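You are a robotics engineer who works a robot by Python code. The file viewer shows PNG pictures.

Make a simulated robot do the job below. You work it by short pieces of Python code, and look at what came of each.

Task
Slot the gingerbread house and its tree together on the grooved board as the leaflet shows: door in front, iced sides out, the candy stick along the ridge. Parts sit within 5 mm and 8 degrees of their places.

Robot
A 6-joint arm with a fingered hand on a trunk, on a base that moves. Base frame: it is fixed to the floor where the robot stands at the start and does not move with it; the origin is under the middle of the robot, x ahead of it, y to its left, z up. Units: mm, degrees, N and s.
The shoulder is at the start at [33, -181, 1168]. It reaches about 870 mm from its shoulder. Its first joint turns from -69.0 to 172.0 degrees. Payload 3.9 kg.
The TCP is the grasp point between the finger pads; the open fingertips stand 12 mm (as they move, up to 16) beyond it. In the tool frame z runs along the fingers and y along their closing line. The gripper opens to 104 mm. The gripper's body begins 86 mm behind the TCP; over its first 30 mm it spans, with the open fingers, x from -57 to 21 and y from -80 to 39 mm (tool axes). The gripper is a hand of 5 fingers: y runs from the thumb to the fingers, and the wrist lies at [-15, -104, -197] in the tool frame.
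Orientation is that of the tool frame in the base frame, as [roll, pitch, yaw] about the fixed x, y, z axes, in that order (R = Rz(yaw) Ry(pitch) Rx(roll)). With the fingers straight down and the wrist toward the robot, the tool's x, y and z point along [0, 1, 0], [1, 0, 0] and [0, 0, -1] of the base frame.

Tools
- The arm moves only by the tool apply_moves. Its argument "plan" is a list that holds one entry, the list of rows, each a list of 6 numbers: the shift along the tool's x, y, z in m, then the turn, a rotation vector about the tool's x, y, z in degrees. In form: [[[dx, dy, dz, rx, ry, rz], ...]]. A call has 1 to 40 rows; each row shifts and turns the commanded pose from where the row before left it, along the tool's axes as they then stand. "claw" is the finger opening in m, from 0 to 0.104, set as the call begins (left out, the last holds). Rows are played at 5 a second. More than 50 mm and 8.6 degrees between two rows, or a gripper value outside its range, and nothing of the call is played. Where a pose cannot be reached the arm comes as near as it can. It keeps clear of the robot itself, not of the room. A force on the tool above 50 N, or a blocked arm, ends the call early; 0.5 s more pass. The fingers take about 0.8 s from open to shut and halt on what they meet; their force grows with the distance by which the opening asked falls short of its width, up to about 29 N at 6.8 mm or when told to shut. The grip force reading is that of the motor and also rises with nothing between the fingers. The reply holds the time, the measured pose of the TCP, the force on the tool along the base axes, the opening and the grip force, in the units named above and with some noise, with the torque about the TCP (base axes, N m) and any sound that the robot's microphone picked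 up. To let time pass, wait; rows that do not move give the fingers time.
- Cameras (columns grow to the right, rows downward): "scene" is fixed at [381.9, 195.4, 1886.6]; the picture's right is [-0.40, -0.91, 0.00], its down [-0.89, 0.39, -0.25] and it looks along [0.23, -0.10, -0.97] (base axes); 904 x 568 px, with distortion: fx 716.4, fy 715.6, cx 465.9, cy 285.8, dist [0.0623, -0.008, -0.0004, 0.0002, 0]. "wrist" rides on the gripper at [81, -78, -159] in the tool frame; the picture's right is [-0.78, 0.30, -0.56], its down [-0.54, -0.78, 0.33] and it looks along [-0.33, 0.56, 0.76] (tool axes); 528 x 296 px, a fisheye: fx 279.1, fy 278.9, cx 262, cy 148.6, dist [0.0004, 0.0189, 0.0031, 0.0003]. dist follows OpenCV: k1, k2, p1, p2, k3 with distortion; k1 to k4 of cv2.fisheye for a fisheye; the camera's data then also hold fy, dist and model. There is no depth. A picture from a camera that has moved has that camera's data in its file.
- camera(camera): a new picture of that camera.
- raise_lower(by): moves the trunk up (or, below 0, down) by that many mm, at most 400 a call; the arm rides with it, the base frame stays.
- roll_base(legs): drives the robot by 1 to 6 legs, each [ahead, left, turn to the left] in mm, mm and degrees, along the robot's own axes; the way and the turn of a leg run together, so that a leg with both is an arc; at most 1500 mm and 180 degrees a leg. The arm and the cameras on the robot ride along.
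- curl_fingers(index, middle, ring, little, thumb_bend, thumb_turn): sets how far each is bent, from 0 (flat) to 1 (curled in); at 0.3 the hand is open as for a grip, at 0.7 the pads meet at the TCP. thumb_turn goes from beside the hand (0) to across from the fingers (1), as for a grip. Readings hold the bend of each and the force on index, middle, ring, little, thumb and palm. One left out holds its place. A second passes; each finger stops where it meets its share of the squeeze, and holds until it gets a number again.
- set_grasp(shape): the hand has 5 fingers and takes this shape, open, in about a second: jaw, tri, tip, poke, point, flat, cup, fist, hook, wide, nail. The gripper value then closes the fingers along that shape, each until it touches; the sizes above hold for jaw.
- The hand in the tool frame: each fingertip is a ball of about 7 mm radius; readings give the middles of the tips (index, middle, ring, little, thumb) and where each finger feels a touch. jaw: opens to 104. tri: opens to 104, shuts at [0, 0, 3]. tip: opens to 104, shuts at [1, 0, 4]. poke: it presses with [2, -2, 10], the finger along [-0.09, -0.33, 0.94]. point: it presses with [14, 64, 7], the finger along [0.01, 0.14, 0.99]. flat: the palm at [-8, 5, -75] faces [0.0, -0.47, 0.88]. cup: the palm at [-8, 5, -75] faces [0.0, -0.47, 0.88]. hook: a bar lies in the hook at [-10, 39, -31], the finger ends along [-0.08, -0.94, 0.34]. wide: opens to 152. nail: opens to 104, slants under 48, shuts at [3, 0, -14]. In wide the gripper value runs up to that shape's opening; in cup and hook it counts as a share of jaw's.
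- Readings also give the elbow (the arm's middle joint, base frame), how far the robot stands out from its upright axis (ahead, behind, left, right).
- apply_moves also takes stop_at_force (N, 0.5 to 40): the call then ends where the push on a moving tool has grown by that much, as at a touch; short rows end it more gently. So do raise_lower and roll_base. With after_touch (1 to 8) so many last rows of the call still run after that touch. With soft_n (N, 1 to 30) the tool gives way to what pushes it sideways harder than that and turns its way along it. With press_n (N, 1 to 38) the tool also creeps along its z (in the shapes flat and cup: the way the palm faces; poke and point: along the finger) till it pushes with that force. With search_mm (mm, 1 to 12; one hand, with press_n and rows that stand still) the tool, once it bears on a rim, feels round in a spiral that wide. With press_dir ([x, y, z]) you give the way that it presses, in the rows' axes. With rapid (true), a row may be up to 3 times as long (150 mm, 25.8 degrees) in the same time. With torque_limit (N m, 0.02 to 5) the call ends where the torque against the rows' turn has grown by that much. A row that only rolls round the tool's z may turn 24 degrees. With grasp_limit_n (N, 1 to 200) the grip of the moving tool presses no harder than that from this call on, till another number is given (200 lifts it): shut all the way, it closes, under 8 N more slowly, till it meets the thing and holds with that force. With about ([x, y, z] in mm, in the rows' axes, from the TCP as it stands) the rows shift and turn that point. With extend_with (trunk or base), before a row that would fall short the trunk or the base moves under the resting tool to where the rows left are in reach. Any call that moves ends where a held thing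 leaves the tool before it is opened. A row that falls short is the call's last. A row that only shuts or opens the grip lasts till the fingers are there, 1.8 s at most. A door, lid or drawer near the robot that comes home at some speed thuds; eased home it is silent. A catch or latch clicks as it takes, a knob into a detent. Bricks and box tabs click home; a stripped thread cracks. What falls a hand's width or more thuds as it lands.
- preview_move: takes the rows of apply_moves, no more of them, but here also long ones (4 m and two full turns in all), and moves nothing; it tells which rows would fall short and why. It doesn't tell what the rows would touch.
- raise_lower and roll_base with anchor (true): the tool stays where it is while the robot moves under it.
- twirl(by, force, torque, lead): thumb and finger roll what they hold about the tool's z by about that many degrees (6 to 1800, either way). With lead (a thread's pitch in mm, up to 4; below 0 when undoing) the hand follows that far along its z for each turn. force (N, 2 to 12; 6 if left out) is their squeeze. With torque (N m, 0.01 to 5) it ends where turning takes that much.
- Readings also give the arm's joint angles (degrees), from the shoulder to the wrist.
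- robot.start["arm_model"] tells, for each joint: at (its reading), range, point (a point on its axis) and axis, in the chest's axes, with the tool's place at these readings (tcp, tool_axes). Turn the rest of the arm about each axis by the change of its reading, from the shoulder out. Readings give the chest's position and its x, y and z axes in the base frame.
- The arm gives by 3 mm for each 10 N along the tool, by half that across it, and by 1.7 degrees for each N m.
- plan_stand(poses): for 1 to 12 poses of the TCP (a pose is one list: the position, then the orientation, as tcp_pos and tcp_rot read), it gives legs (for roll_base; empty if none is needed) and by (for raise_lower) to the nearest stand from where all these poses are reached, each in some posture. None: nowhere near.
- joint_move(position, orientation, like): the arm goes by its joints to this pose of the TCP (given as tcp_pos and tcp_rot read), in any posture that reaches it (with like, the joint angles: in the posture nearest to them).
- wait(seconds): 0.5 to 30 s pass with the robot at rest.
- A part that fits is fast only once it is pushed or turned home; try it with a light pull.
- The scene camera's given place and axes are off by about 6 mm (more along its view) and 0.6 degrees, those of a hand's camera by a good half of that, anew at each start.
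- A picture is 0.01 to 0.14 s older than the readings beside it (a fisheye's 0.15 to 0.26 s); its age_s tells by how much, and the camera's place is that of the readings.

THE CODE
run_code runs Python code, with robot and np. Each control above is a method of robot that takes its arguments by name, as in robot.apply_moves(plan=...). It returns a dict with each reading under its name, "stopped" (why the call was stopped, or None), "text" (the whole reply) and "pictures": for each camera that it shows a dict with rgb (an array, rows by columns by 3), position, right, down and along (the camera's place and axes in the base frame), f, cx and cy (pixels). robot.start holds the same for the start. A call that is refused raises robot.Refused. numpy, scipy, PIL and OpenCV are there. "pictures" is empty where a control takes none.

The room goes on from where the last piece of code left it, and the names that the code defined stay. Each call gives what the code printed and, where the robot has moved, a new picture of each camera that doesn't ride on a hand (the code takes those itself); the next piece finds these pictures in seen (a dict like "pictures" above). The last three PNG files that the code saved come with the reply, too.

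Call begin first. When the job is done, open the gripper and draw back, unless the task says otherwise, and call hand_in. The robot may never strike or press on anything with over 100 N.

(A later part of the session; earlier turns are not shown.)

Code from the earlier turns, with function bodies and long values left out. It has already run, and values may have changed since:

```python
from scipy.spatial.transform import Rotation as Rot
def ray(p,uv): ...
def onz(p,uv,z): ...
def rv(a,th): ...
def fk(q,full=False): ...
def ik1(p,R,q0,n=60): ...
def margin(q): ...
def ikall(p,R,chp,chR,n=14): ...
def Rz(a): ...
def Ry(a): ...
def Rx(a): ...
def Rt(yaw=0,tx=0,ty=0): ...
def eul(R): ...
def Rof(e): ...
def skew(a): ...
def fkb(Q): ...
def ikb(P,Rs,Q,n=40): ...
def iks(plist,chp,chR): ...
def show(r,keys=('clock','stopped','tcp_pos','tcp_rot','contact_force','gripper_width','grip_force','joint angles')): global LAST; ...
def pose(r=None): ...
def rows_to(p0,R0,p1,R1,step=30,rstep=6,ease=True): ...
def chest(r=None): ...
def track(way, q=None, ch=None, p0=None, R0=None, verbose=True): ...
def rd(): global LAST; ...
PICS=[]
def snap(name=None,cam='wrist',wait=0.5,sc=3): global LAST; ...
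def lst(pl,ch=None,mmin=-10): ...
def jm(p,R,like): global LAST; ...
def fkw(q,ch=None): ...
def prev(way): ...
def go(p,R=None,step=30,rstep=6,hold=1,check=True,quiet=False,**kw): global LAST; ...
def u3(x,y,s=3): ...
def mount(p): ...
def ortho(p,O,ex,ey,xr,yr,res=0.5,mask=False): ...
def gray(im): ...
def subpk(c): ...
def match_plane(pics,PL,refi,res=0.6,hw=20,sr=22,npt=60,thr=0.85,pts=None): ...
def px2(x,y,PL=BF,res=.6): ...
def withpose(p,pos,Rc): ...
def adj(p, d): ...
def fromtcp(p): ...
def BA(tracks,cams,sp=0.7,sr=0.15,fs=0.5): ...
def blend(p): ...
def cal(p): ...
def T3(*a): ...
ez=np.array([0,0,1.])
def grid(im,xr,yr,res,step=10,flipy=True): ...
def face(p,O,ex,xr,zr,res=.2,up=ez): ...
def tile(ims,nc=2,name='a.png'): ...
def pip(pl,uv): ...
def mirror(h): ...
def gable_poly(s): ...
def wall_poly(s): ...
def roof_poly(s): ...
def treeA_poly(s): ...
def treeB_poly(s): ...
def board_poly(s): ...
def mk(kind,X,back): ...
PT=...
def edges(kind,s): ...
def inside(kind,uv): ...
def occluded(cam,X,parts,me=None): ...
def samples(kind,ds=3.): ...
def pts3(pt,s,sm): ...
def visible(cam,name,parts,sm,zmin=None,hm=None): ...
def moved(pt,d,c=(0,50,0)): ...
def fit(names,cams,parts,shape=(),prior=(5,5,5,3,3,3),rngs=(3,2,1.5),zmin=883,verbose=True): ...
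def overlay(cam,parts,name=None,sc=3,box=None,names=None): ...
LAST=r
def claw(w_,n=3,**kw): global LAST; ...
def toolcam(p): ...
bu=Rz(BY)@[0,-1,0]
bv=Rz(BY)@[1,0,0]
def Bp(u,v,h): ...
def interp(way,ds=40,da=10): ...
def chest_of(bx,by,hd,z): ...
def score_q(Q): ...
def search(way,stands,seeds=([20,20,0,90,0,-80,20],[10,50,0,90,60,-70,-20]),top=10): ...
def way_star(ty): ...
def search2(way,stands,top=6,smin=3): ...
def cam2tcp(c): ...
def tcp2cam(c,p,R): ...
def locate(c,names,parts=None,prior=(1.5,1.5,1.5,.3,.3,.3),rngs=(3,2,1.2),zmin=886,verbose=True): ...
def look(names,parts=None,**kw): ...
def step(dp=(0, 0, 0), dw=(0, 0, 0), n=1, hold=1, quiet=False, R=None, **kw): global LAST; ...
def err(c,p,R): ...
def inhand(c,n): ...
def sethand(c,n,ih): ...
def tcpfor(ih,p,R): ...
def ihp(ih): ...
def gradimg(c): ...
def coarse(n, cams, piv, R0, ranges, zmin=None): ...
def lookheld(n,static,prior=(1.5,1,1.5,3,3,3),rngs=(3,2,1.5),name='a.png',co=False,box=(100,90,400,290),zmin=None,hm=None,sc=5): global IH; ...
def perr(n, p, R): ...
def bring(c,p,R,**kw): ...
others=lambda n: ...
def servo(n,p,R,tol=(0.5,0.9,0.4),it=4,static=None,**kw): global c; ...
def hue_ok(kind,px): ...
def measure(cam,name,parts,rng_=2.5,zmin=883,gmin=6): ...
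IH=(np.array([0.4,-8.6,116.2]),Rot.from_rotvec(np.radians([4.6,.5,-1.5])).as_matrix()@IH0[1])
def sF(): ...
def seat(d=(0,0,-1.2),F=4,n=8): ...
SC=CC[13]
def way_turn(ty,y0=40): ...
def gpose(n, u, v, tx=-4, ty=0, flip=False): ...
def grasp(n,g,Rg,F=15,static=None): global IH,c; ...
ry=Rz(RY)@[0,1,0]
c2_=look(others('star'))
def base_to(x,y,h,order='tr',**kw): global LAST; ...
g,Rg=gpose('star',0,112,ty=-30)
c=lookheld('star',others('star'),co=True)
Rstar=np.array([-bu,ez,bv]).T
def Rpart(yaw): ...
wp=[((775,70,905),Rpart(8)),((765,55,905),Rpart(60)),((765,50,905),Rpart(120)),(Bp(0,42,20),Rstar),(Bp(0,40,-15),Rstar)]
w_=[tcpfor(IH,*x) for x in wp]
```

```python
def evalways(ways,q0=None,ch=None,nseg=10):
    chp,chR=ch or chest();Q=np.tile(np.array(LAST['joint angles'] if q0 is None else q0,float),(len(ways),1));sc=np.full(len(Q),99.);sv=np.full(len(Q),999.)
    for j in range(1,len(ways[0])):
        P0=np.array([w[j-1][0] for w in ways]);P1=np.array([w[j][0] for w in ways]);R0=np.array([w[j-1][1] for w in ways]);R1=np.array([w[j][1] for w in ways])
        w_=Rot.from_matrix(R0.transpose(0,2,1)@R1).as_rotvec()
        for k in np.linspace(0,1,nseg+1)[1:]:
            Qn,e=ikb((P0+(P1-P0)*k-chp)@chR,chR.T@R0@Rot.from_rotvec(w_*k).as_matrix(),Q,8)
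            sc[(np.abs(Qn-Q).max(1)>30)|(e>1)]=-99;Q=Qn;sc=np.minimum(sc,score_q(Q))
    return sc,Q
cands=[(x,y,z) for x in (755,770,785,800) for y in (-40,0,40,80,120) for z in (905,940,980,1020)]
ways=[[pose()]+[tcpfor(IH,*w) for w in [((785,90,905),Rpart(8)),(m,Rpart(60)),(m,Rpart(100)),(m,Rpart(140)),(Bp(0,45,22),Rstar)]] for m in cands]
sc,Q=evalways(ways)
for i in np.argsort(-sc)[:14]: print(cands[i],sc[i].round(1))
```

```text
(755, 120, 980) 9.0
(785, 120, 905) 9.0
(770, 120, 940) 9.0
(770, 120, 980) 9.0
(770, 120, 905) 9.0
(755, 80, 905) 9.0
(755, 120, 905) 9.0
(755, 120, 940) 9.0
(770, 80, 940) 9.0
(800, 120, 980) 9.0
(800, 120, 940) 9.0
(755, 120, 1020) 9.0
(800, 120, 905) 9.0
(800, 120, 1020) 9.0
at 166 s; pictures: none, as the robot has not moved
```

```python
m=(770,100,925)
wp=[((780,100,920),Rpart(8)),(m,Rpart(60)),(m,Rpart(100)),(m,Rpart(140)),(Bp(0,45,22),Rstar)]
w_=[tcpfor(IH,*x) for x in wp]
track(w_);pv=prev(w_);print(pv['text'])
if 'would fall short' not in pv:
    for x in w_[:3]: go(*x,step=20,rstep=4,hold=0)
    c=lookheld('star',others('star'),co=True)
```

```text
[ 778.68  100.77 1034.62] margin 15 err 0.0 [  36.    7.   77.  -42. -100.   28.]
[ 768.58   99.44 1039.62] margin 17 err 0.0 [ 18.  19. 110.  -6. -86.  -8.]
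[ 769.27   98.66 1039.62] margin 28 err 0.0 [  4.  50. 116.  43. -63. -26.]
[ 770.31   98.5  1039.62] margin 30 err 0.0 [ 14.  59.  98.  91. -70. -81.]
[ 763.18   46.1  1019.88] margin 9 err 0.0 [  27.   53.   78.   99. -106. -119.]
every row is in reach
fingertips at the last pose, as now bent (base frame): [[754.0, 41.0, 1013.0], [754.0, 55.0, 1021.0], [771.0, 36.0, 1089.0], [773.0, 44.0, 1099.0], [771.0, 48.0, 1016.0]]
{'clock': 167.8, 'stopped': None, 'tcp_pos': [778.6, 101.0, 1032.8], 'tcp_rot': [177.0, 28.6, 99.9], 'contact_force': [0.2, 0.4, -0.4], 'gripper_width': 3.0, 'grip_force': 18.5, 'joint angles': [36.3, 6.9, 0.0, 76.9, -42.4, -100.4, 27.9]}
{'clock': 170.9, 'stopped': None, 'tcp_pos': [768.0, 98.1, 1042.9], 'tcp_rot': [176.6, 29.1, 151.5], 'contact_force': [-0.2, -0.2, -0.1], 'gripper_width': 3.6, 'grip_force': 18.5, 'joint angles': [18.3, 18.1, 0.0, 110.0, -7.7, -87.1, -9.2]}
{'clock': 174.0, 'stopped': None, 'tcp_pos': [770.7, 98.3, 1039.0], 'tcp_rot': [176.5, 28.8, -168.4], 'contact_force': [0.0, -0.2, 0.0], 'gripper_width': 3.8, 'grip_force': 17.6, 'joint angles': [5.2, 49.1, 0.0, 115.7, 42.6, -64.2, -26.5]}
locate n 886 med 0.13 d [-1.16 -1.01 -0.42  0.06 -0.01  0.05] tcp [ 769.91   98.28 1039.19] vs read [-0.89  0.08  0.09] [ 0.06 -0.08 -0.07]
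coarse (np.float64(-1.0), np.float64(1.0), np.float64(-1.5))
n 189 med 0.19
  star d [-0.85  0.04  0.38 -0.2   0.2  -1.08] sd [0.33 0.44 0.23 0.11 0.11 0.19]
inhand [57.35 -4.93 99.04] rot [ 3.24 30.74  0.53]
at 175 s; pictures: scene, a.png
```

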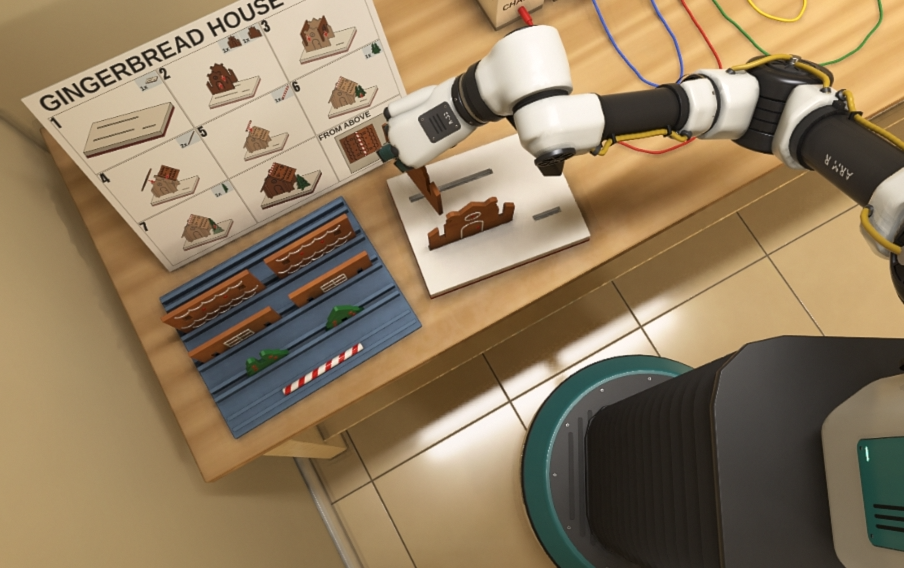

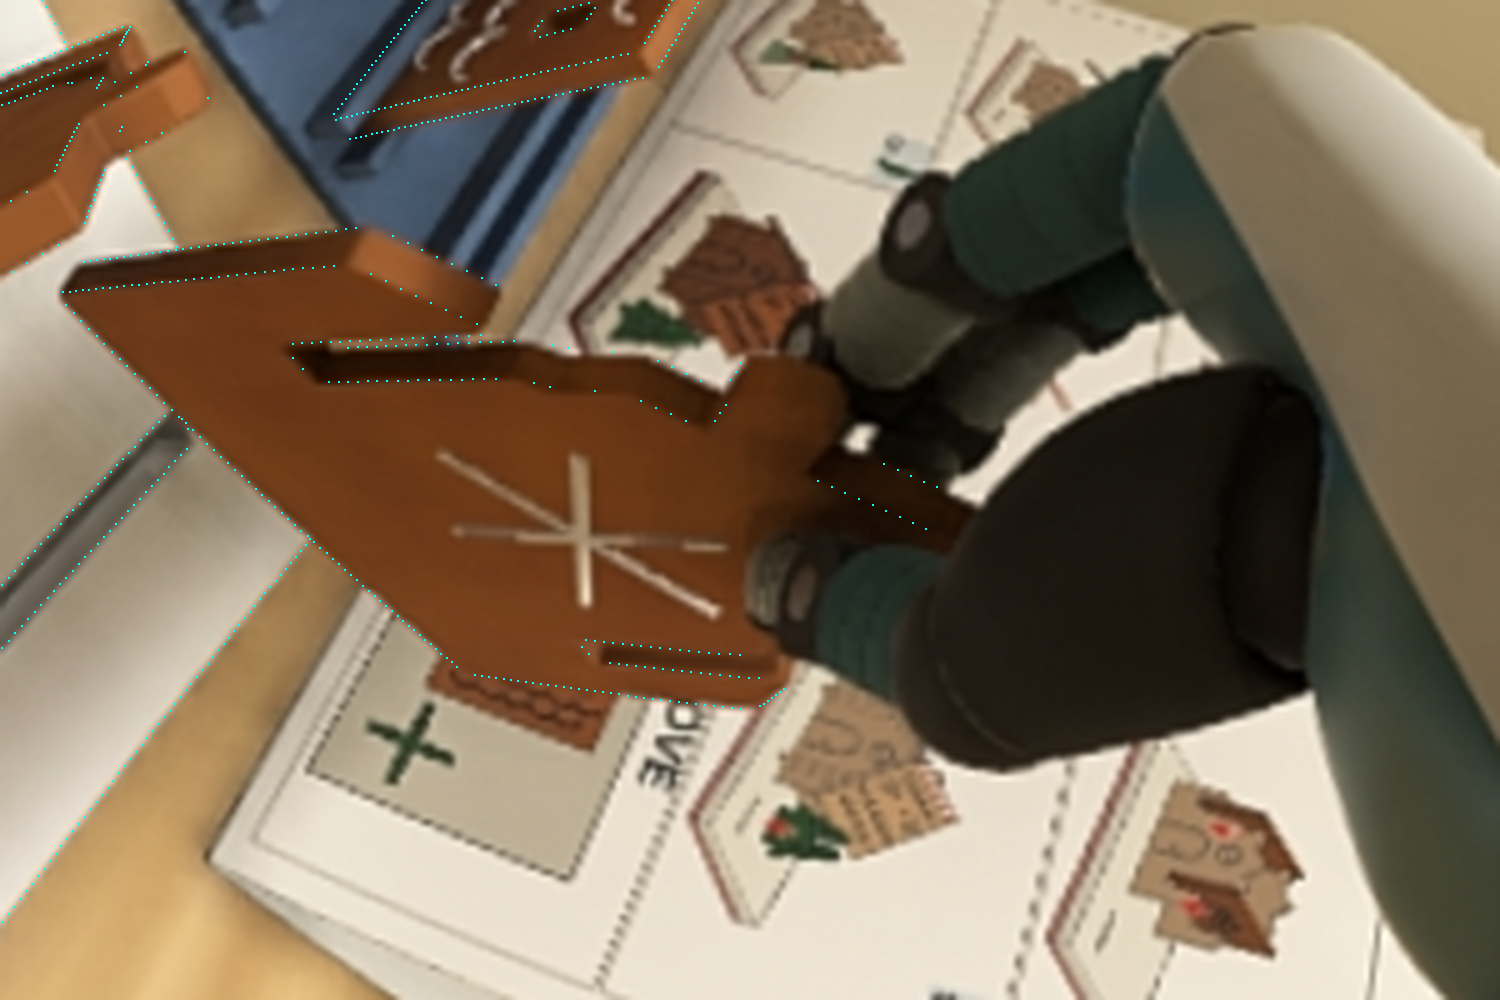

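```python
X=onz(SC,(497,30),861);print(X)
k=[i for i,p in enumerate(PICS) if np.linalg.norm(p['tp']-[677.4,49.9,1030.2])<2][0]
cc=cal(PICS[k]);d=ray(cc,u3(1277,186))
for x in (930,970,1010): print(cc['position']+d*(x-cc['position'][0])/d[0])
for q in ([14,59,0,98,91,-70,-81],[27,53,0,78,99,-106,-119],[25,50,0,76,96,-104,-123]):
    print(fkw(np.array(q,float))[2][2:].round().tolist())
```

```text
[ 975.78 -127.05  861.  ]
[ 930.    -97.14 1102.38]
[ 970.   -125.25 1092.13]
[1010.   -153.35 1081.87]
[[647.0, -303.0, 1166.0], [701.0, -219.0, 1182.0], [815.0, -39.0, 1216.0], [800.0, -1.0, 1179.0]]
[[649.0, -252.0, 1160.0], [724.0, -185.0, 1174.0], [877.0, -36.0, 1197.0], [842.0, -15.0, 1160.0]]
[[639.0, -248.0, 1144.0], [715.0, -180.0, 1150.0], [871.0, -33.0, 1159.0], [836.0, -12.0, 1122.0]]
at 175 s; pictures: none, as the robot has not moved
```

```python
go(*tcpfor(IH,m,Rpart(140)),step=20,rstep=4,hold=0)
go(*tcpfor(IH,Bp(0,41,18),Rstar),step=20,rstep=4)
c=lookheld('star',others('star'),co=True,box=(0,0,330,296));perr('star',Bp(0,40,0),Rstar)
bring(c,Bp(0,40,5),Rstar,hold=2,stop_at_force=5)
c=lookheld('star',others('star'),name='b.png',box=(0,0,330,296));perr('star',Bp(0,40,0),Rstar);
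```

```text
{'clock': 177.1, 'stopped': None, 'tcp_pos': [768.9, 99.3, 1038.4], 'tcp_rot': [176.4, 30.3, -130.2], 'contact_force': [-0.5, -0.5, -0.8], 'gripper_width': 4.1, 'grip_force': 18.0, 'joint angles': [11.4, 59.6, 0.0, 101.5, 89.5, -65.7, -77.9]}
{'clock': 179.7, 'stopped': None, 'tcp_pos': [759.4, 46.9, 1015.4], 'tcp_rot': [177.1, 31.1, -92.9], 'contact_force': [1.2, -1.0, -1.1], 'gripper_width': 2.9, 'grip_force': 17.4, 'joint angles': [22.0, 55.5, 0.0, 82.4, 102.7, -99.1, -118.2]}
locate n 635 med 0.13 d [-0.11 -0.56  0.18  0.03  0.04  0.12] tcp [ 758.53   47.08 1015.11] vs read [-0.87 -0.02 -0.39] [ 0.04 -0.13  0.04]
coarse (np.float64(0.0), np.float64(0.0), np.float64(1.5))
n 186 med 0.19
  star d [ 0.84 -0.69 -0.5   0.75 -0.21  0.82] sd [0.33 0.42 0.23 0.12 0.11 0.19]
inhand [ 56.47  -2.38 100.48] rot [ 2.18 29.94  2.37]
part err uvn [ 3.47 16.65 -0.93] rot [ 0.92 -1.56  1.16]
{'stopped': None, 'tcp_pos': [758.2, 45.5, 1003.6], 'tcp_rot': [178.1, 30.0, -90.8], 'contact_force': [0.2, 0.1, -0.6], 'mean force': [0.01, -0.14, -1.41], 'gripper_width': 2.9, 'grip_force': 17.7}
locate n 632 med 0.13 d [ 0.22 -0.65 -0.16 -0.   -0.03  0.08] tcp [ 757.91   45.83 1004.1 ] vs read [-0.29  0.13  0.3 ] [ 0.05 -0.07  0.03]
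n 189 med 0.2
  star d [-0.1  -0.19  0.58 -0.63  0.78 -0.27] sd [0.33 0.44 0.22 0.12 0.11 0.23]
inhand [ 56.89  -3.49 100.42] rot [ 2.58 30.24  1.45]
part err uvn [-0.36  5.38  1.22] rot [-0.53  0.81 -0.19]
at 182 s; pictures: scene, a.png, b.png
```

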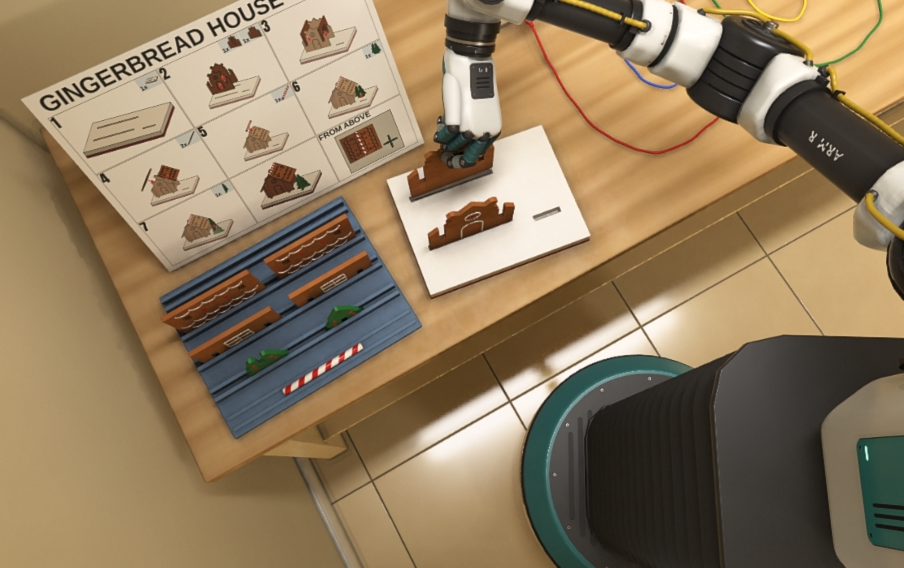

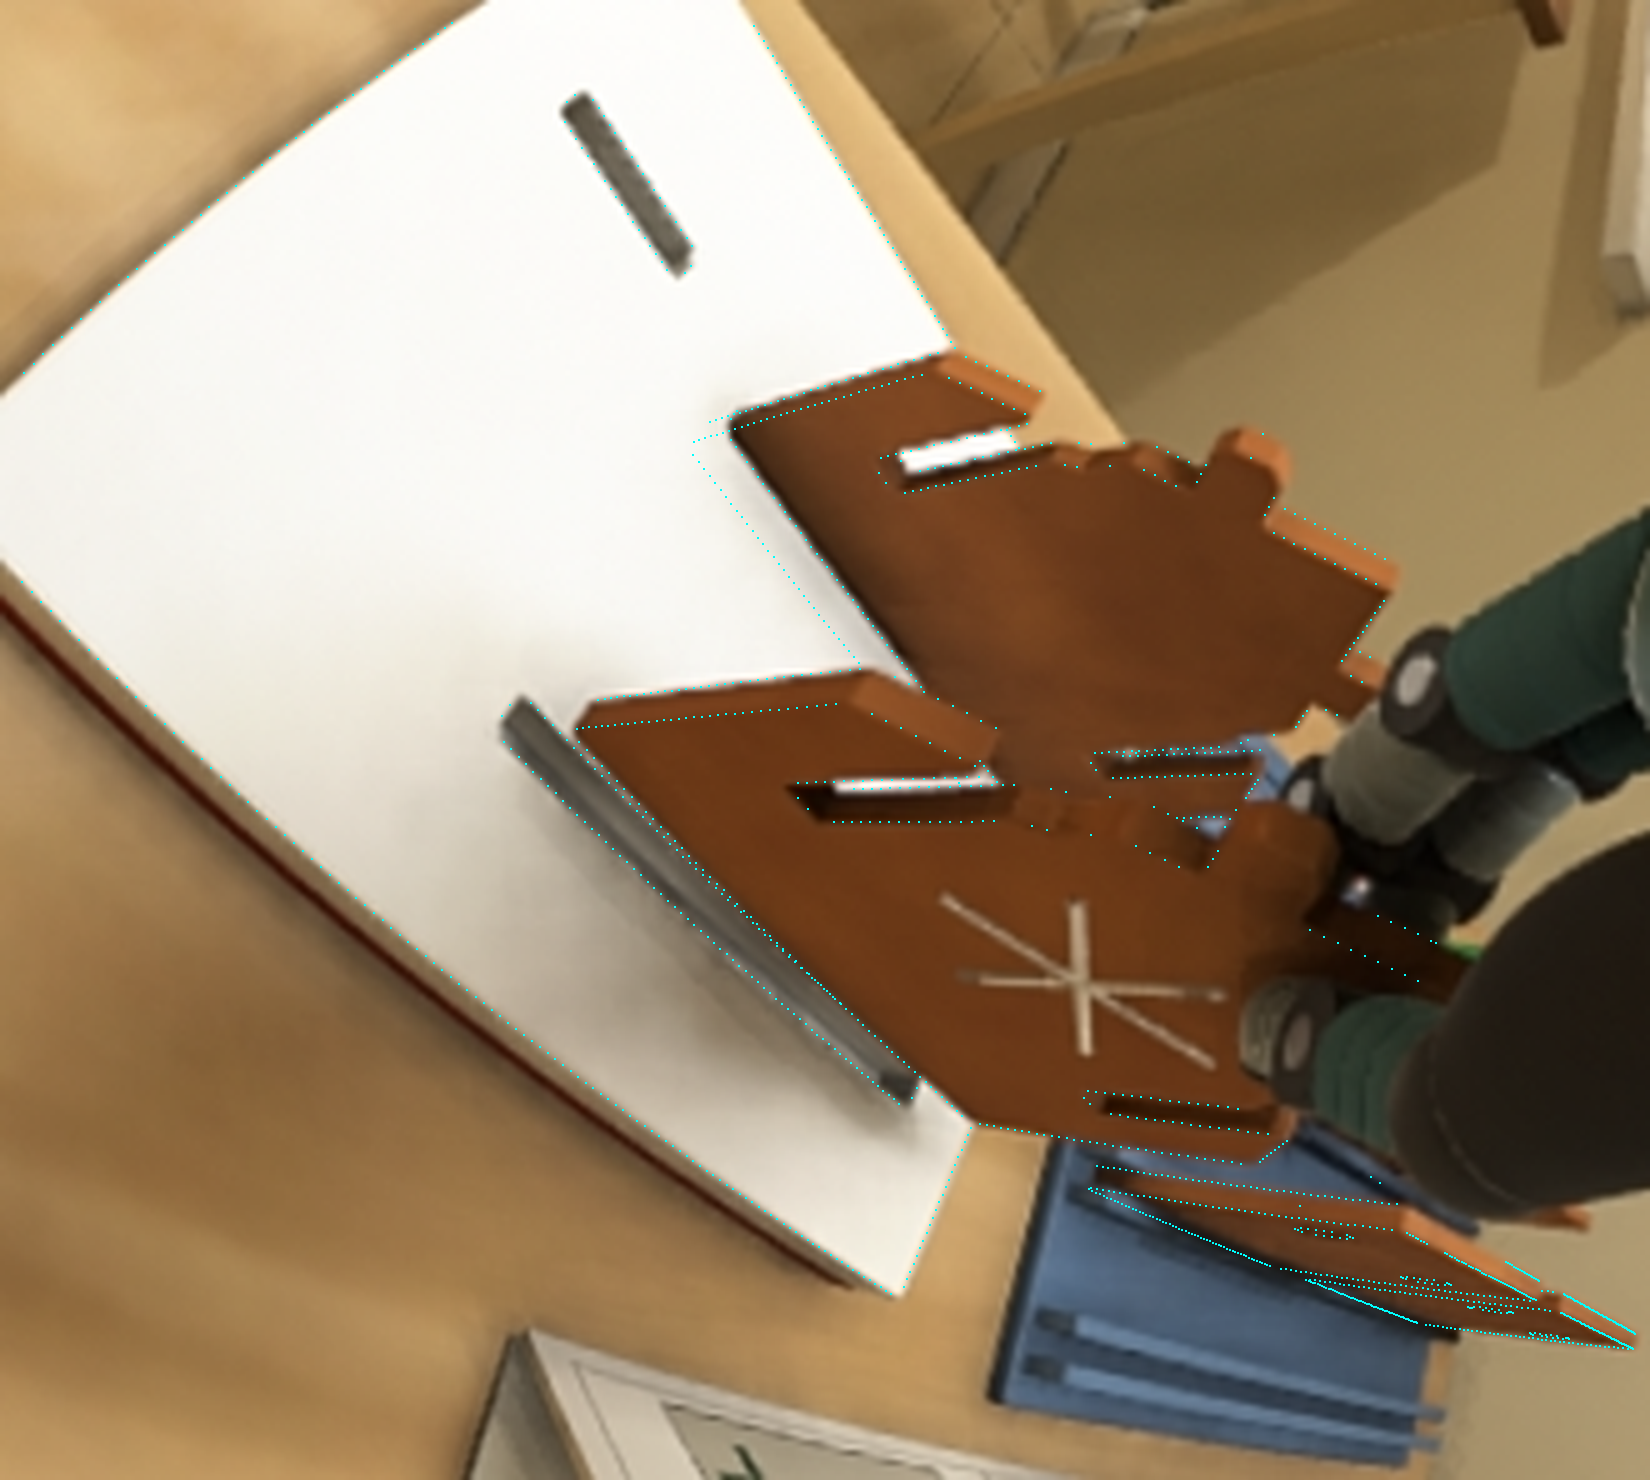

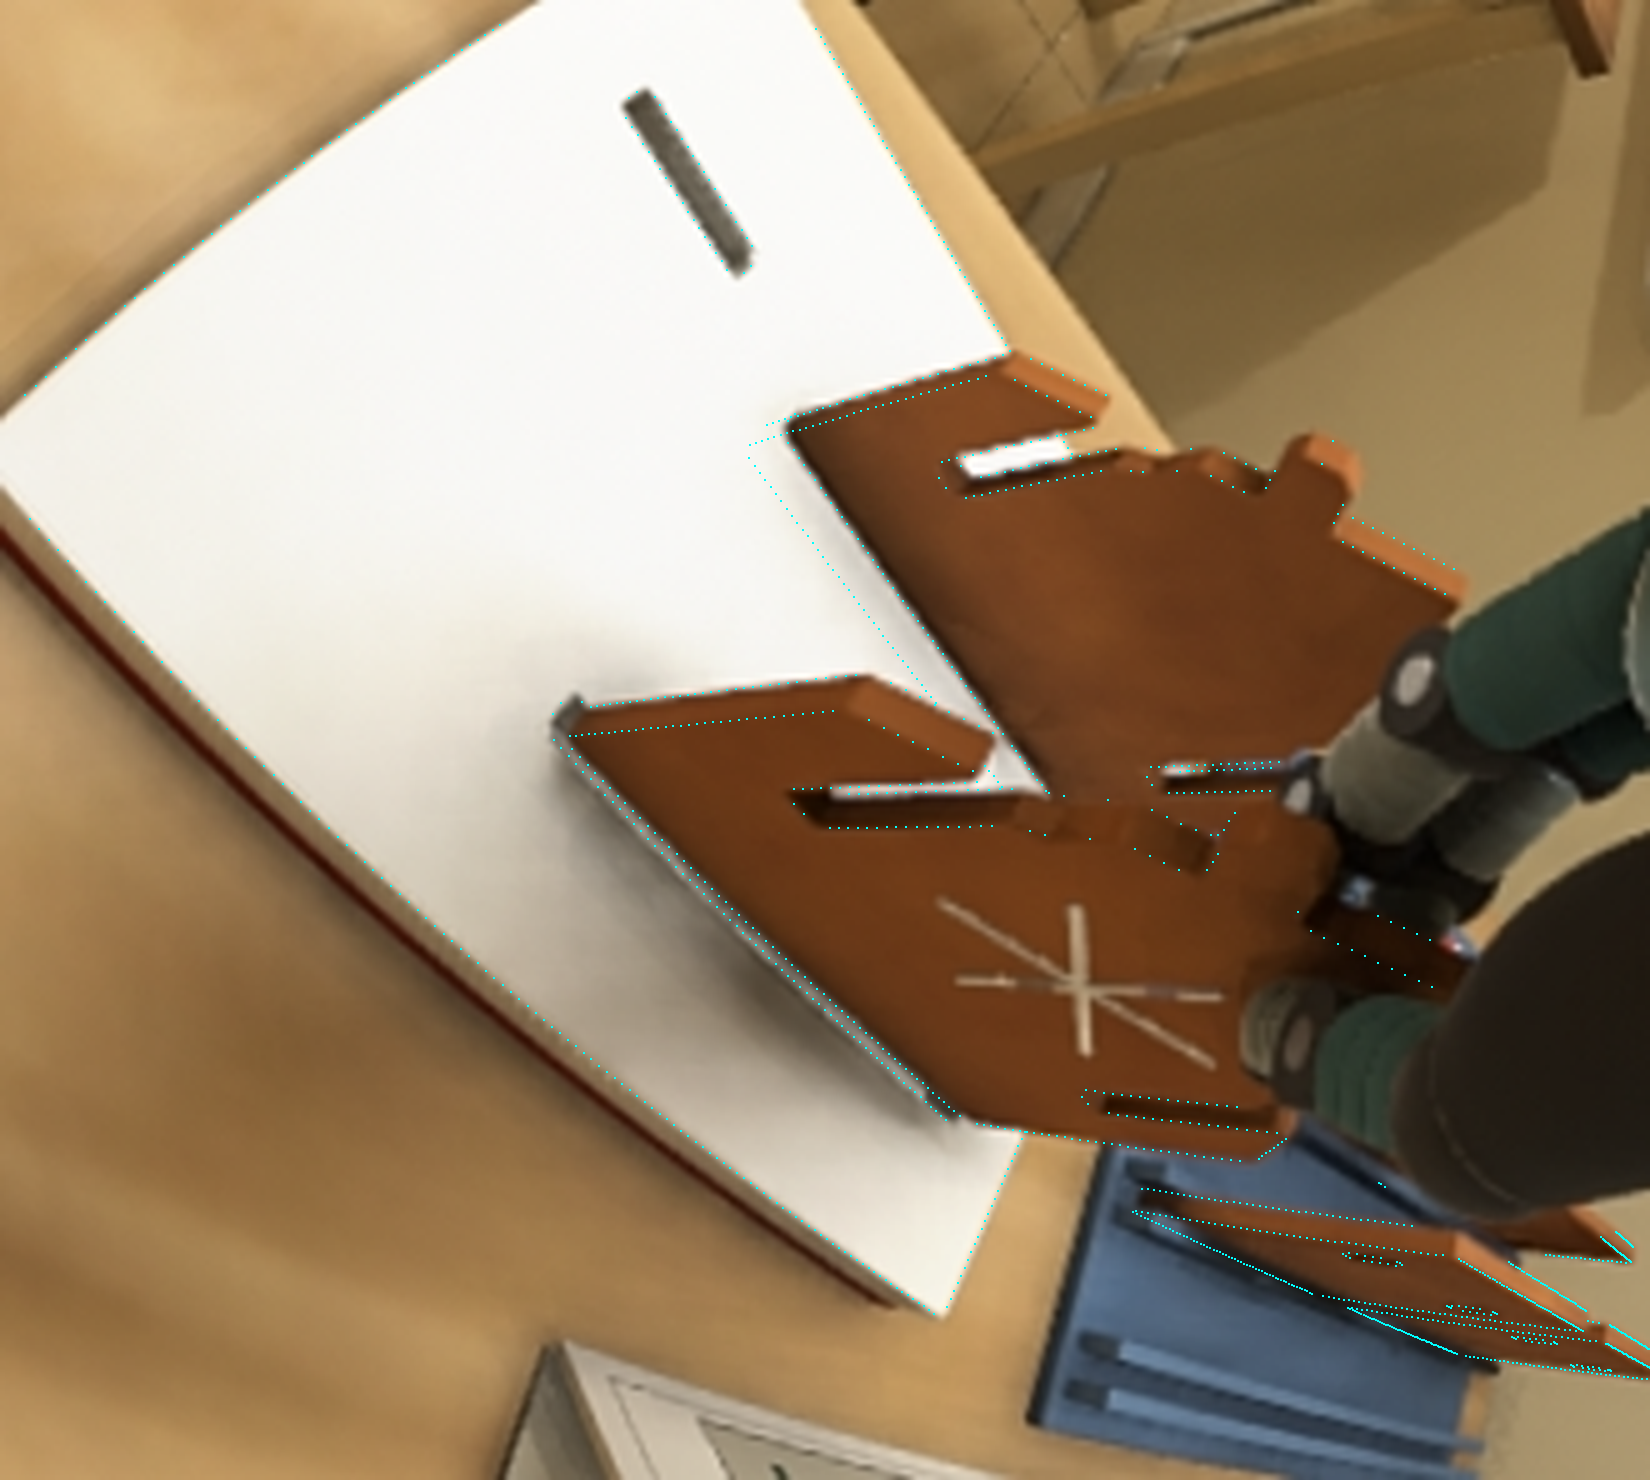

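```python
def nudge(n,p,R,rot=(0,1,1),gain=1.0,ref=(0,0,0)):
    # move so that the part's reference point goes to its target; turn only about the chosen target axes
    pt=PT[n];a=np.degrees(Rot.from_matrix(R.T@pt['R']).as_rotvec())*rot*gain;dw=-R@a
    p_,R_=cam2tcp(c);X=pt['p']+pt['R']@ref;Xn=p_+Rot.from_rotvec(np.radians(dw)).as_matrix()@(X-p_)
    dp=p+R@ref-Xn
    return step(dp,dw,n=max(1,int(np.linalg.norm(dp)/4)),hold=2,quiet=True)
BOX=(60,60,330,296)
for k in range(3):
    nudge('star',Bp(0,40,2),Rstar,gain=0.7)
    c=lookheld('star',others('star'),box=BOX);e,a=perr('star',Bp(0,40,0),Rstar)
    if abs(e[0])<1.0 and abs(e[2])+abs(a[1])*1.1<1.0: break
else: raise RuntimeError('not lined up')
seat((0,0,-1.5),F=3,n=6)
c=lookheld('star',others('star'),box=BOX,zmin=885,name='b.png');e,a=perr('star',Bp(0,40,0),Rstar)
```

```text
locate n 623 med 0.12 d [ 0.21 -0.69 -0.44 -0.02  0.03  0.07] tcp [ 756.84   45.04 1000.75] vs read [-0.16 -0.76  1.55] [ 0.02 -0.03  0.05]
n 189 med 0.18
  star d [ 0.14  0.   -0.12  0.14 -0.    0.19] sd [0.33 0.42 0.22 0.12 0.11 0.2 ]
inhand [ 56.62  -3.26 100.58] rot [ 2.45 30.04  1.48]
part err uvn [-0.98  2.03 -0.14] rot [-0.34  0.31 -0.04]
  z [756.6, 45.9, 999.0] F [0.58, -0.18, -0.86] M [0.01, 0.01, -0.02]  []
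  z [755.8, 46.7, 997.5] F [0.0, 0.06, -0.84] M [-0.02, -0.03, 0.0]  []
  z [755.8, 46.8, 997.6] F [-0.01, -0.34, -0.52] M [0.0, 0.02, -0.01]  []
  z [756.5, 45.4, 995.9] F [-0.05, 0.35, 0.14] M [-0.02, -0.01, -0.01]  []
  z [756.7, 45.5, 995.4] F [-0.11, 1.32, 1.84] M [0.01, 0.0, 0.01]  []
  z [757.5, 46.3, 994.3] F [0.26, 2.0, 3.23] M [0.01, 0.03, -0.01]  []
locate n 611 med 0.12 d [-0.04 -0.79 -0.04  0.03 -0.08  0.06] tcp [757.05  45.85 994.23] vs read [-0.45 -0.45 -0.07] [0.08 0.01 0.02]
n 147 med 0.2
  star d [ 0.32  0.39 -0.19  0.24  0.3  -0.76] sd [0.55 0.5  0.38 0.23 0.16 0.29]
inhand [ 56.71  -2.83 100.1 ] rot [ 2.12 30.8   1.27]
part err uvn [-0.38 -4.1  -0.45] rot [-0.05  0.59 -0.74]
at 191 s; pictures: scene, a.png, b.png
```

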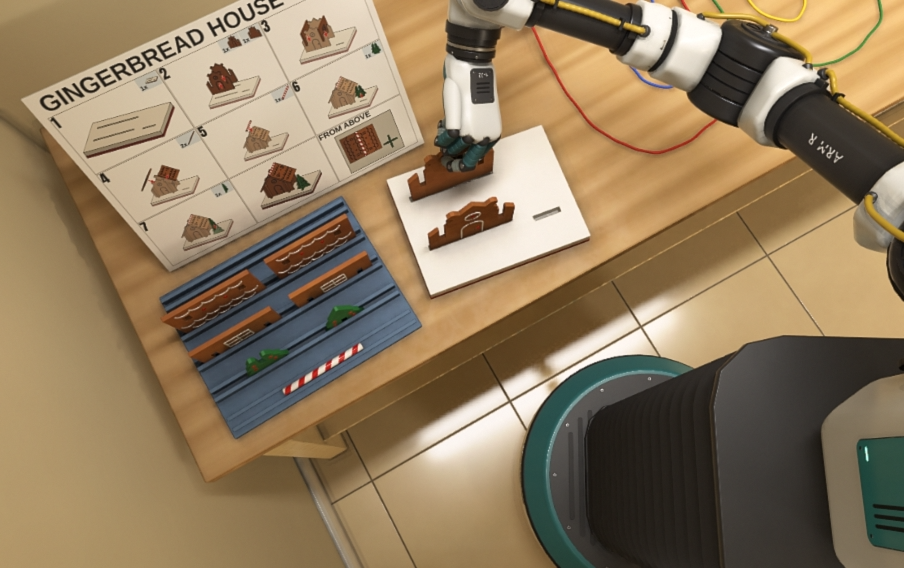

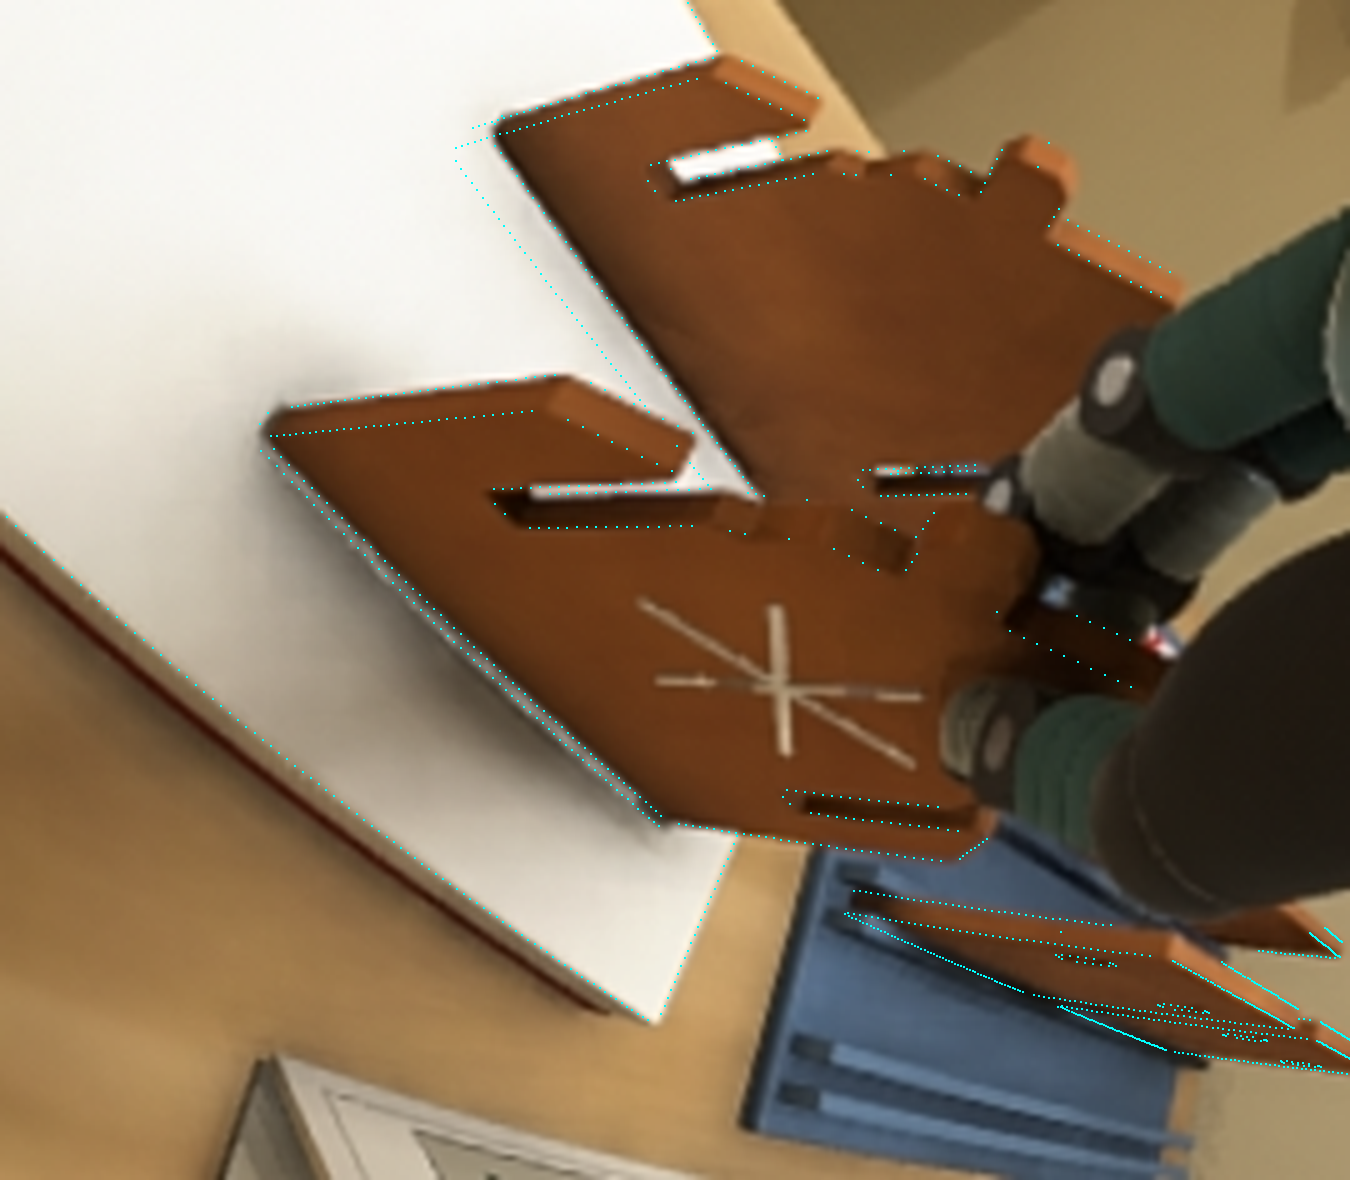

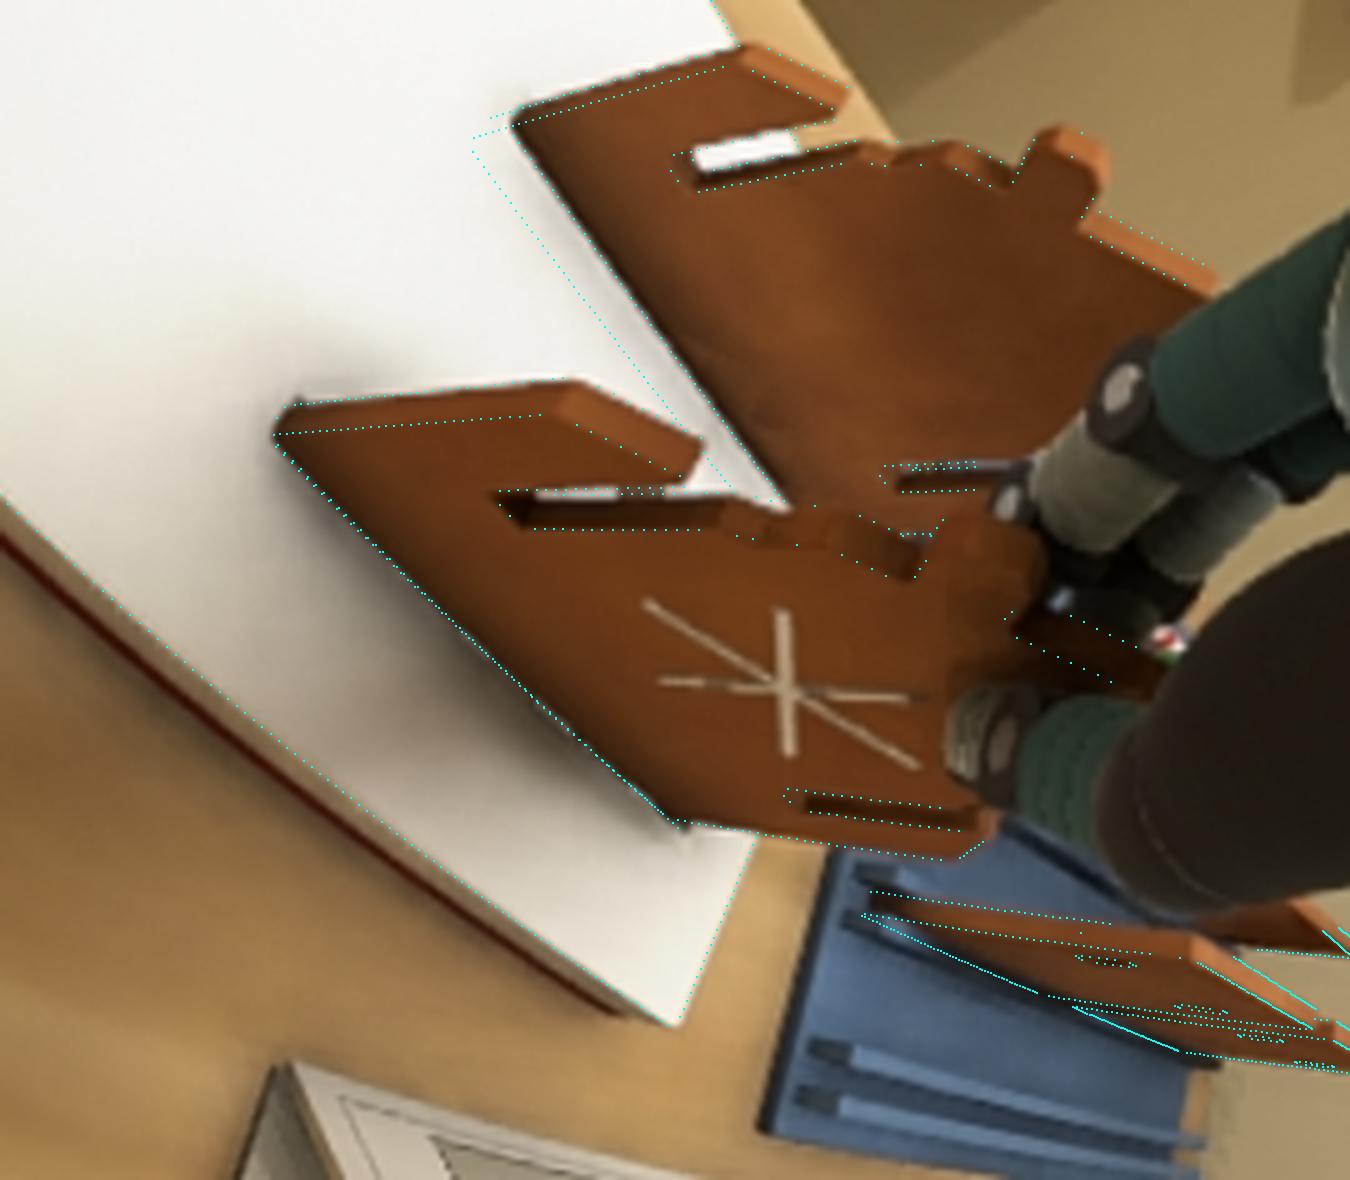

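```python
step(ez*2.5-bu*0.9+bv*0.4,(0,0,-0.4),hold=3,quiet=True);sF()
c=lookheld('star',others('star'),box=BOX,zmin=885);e,a=perr('star',Bp(0,40,0),Rstar)
seat((0,0,-1.5),F=3,n=12)
c=lookheld('star',others('star'),box=BOX,zmin=885);e,a=perr('star',Bp(0,40,0),Rstar)
```

```text
z [757.2, 45.8, 994.2] F [-0.37, 0.08, -0.56] M [-0.01, -0.01, 0.02]  []
locate n 614 med 0.14 d [ 0.07 -0.4   0.41 -0.05  0.01  0.12] tcp [757.2   45.86 994.87] vs read [-0.2   0.36  0.67] [-0.02 -0.02  0.07]
n 149 med 0.24
  star d [ 1.14  0.01  0.16 -0.03 -0.18  1.63] sd [0.56 0.49 0.38 0.23 0.17 0.29]
inhand [ 54.5   -3.1  101.37] rot [ 2.22 29.17  1.41]
part err uvn [ 2.21 -3.47 -0.21] rot [-0.04 -0.09  0.89]
  z [757.7, 46.2, 993.5] F [-0.21, -0.01, -0.34] M [0.02, 0.0, -0.03]  []
  z [758.0, 45.6, 991.5] F [0.04, 0.07, -0.71] M [0.0, -0.02, 0.02]  []
  z [755.9, 44.9, 989.7] F [-0.23, 0.06, -0.42] M [0.0, 0.03, 0.02]  []
  z [757.2, 45.2, 988.3] F [-0.34, 0.26, -0.6] M [-0.01, 0.04, -0.06]  []
  z [756.8, 45.5, 987.4] F [-0.35, 0.14, -0.76] M [0.04, 0.02, -0.01]  []
  z [757.5, 46.1, 985.7] F [-0.66, 0.37, -0.3] M [0.04, 0.03, -0.02]  []
  z [757.3, 44.9, 984.9] F [-0.13, 0.34, -0.43] M [0.05, 0.01, -0.03]  []
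  z [757.4, 46.0, 983.4] F [0.13, 0.14, -0.18] M [0.01, 0.01, 0.03]  []
  z [756.5, 45.4, 983.4] F [-0.18, 0.85, -0.16] M [-0.04, -0.02, 0.0]  []
  z [756.4, 44.6, 979.8] F [0.16, 1.48, 1.38] M [-0.02, 0.0, -0.03]  []
  z [756.8, 44.9, 979.5] F [-0.4, 0.61, 4.1] M [0.0, 0.0, -0.02]  []
locate n 581 med 0.13 d [ 0.19  0.41 -0.68 -0.05 -0.14  0.04] tcp [756.99  45.31 981.28] vs read [0.19 0.41 1.78] [0.16 0.05 0.1 ]
n 138 med 0.21
  star d [-0.02  0.54 -0.4   0.42  0.23 -0.77] sd [0.55 0.51 0.38 0.24 0.16 0.27]
inhand [ 54.82  -2.3  100.59] rot [ 1.74 29.94  1.31]
part err uvn [  1.11 -16.51  -1.32] rot [0.46 0.07 0.2 ]
at 205 s; pictures: scene, a.png
```

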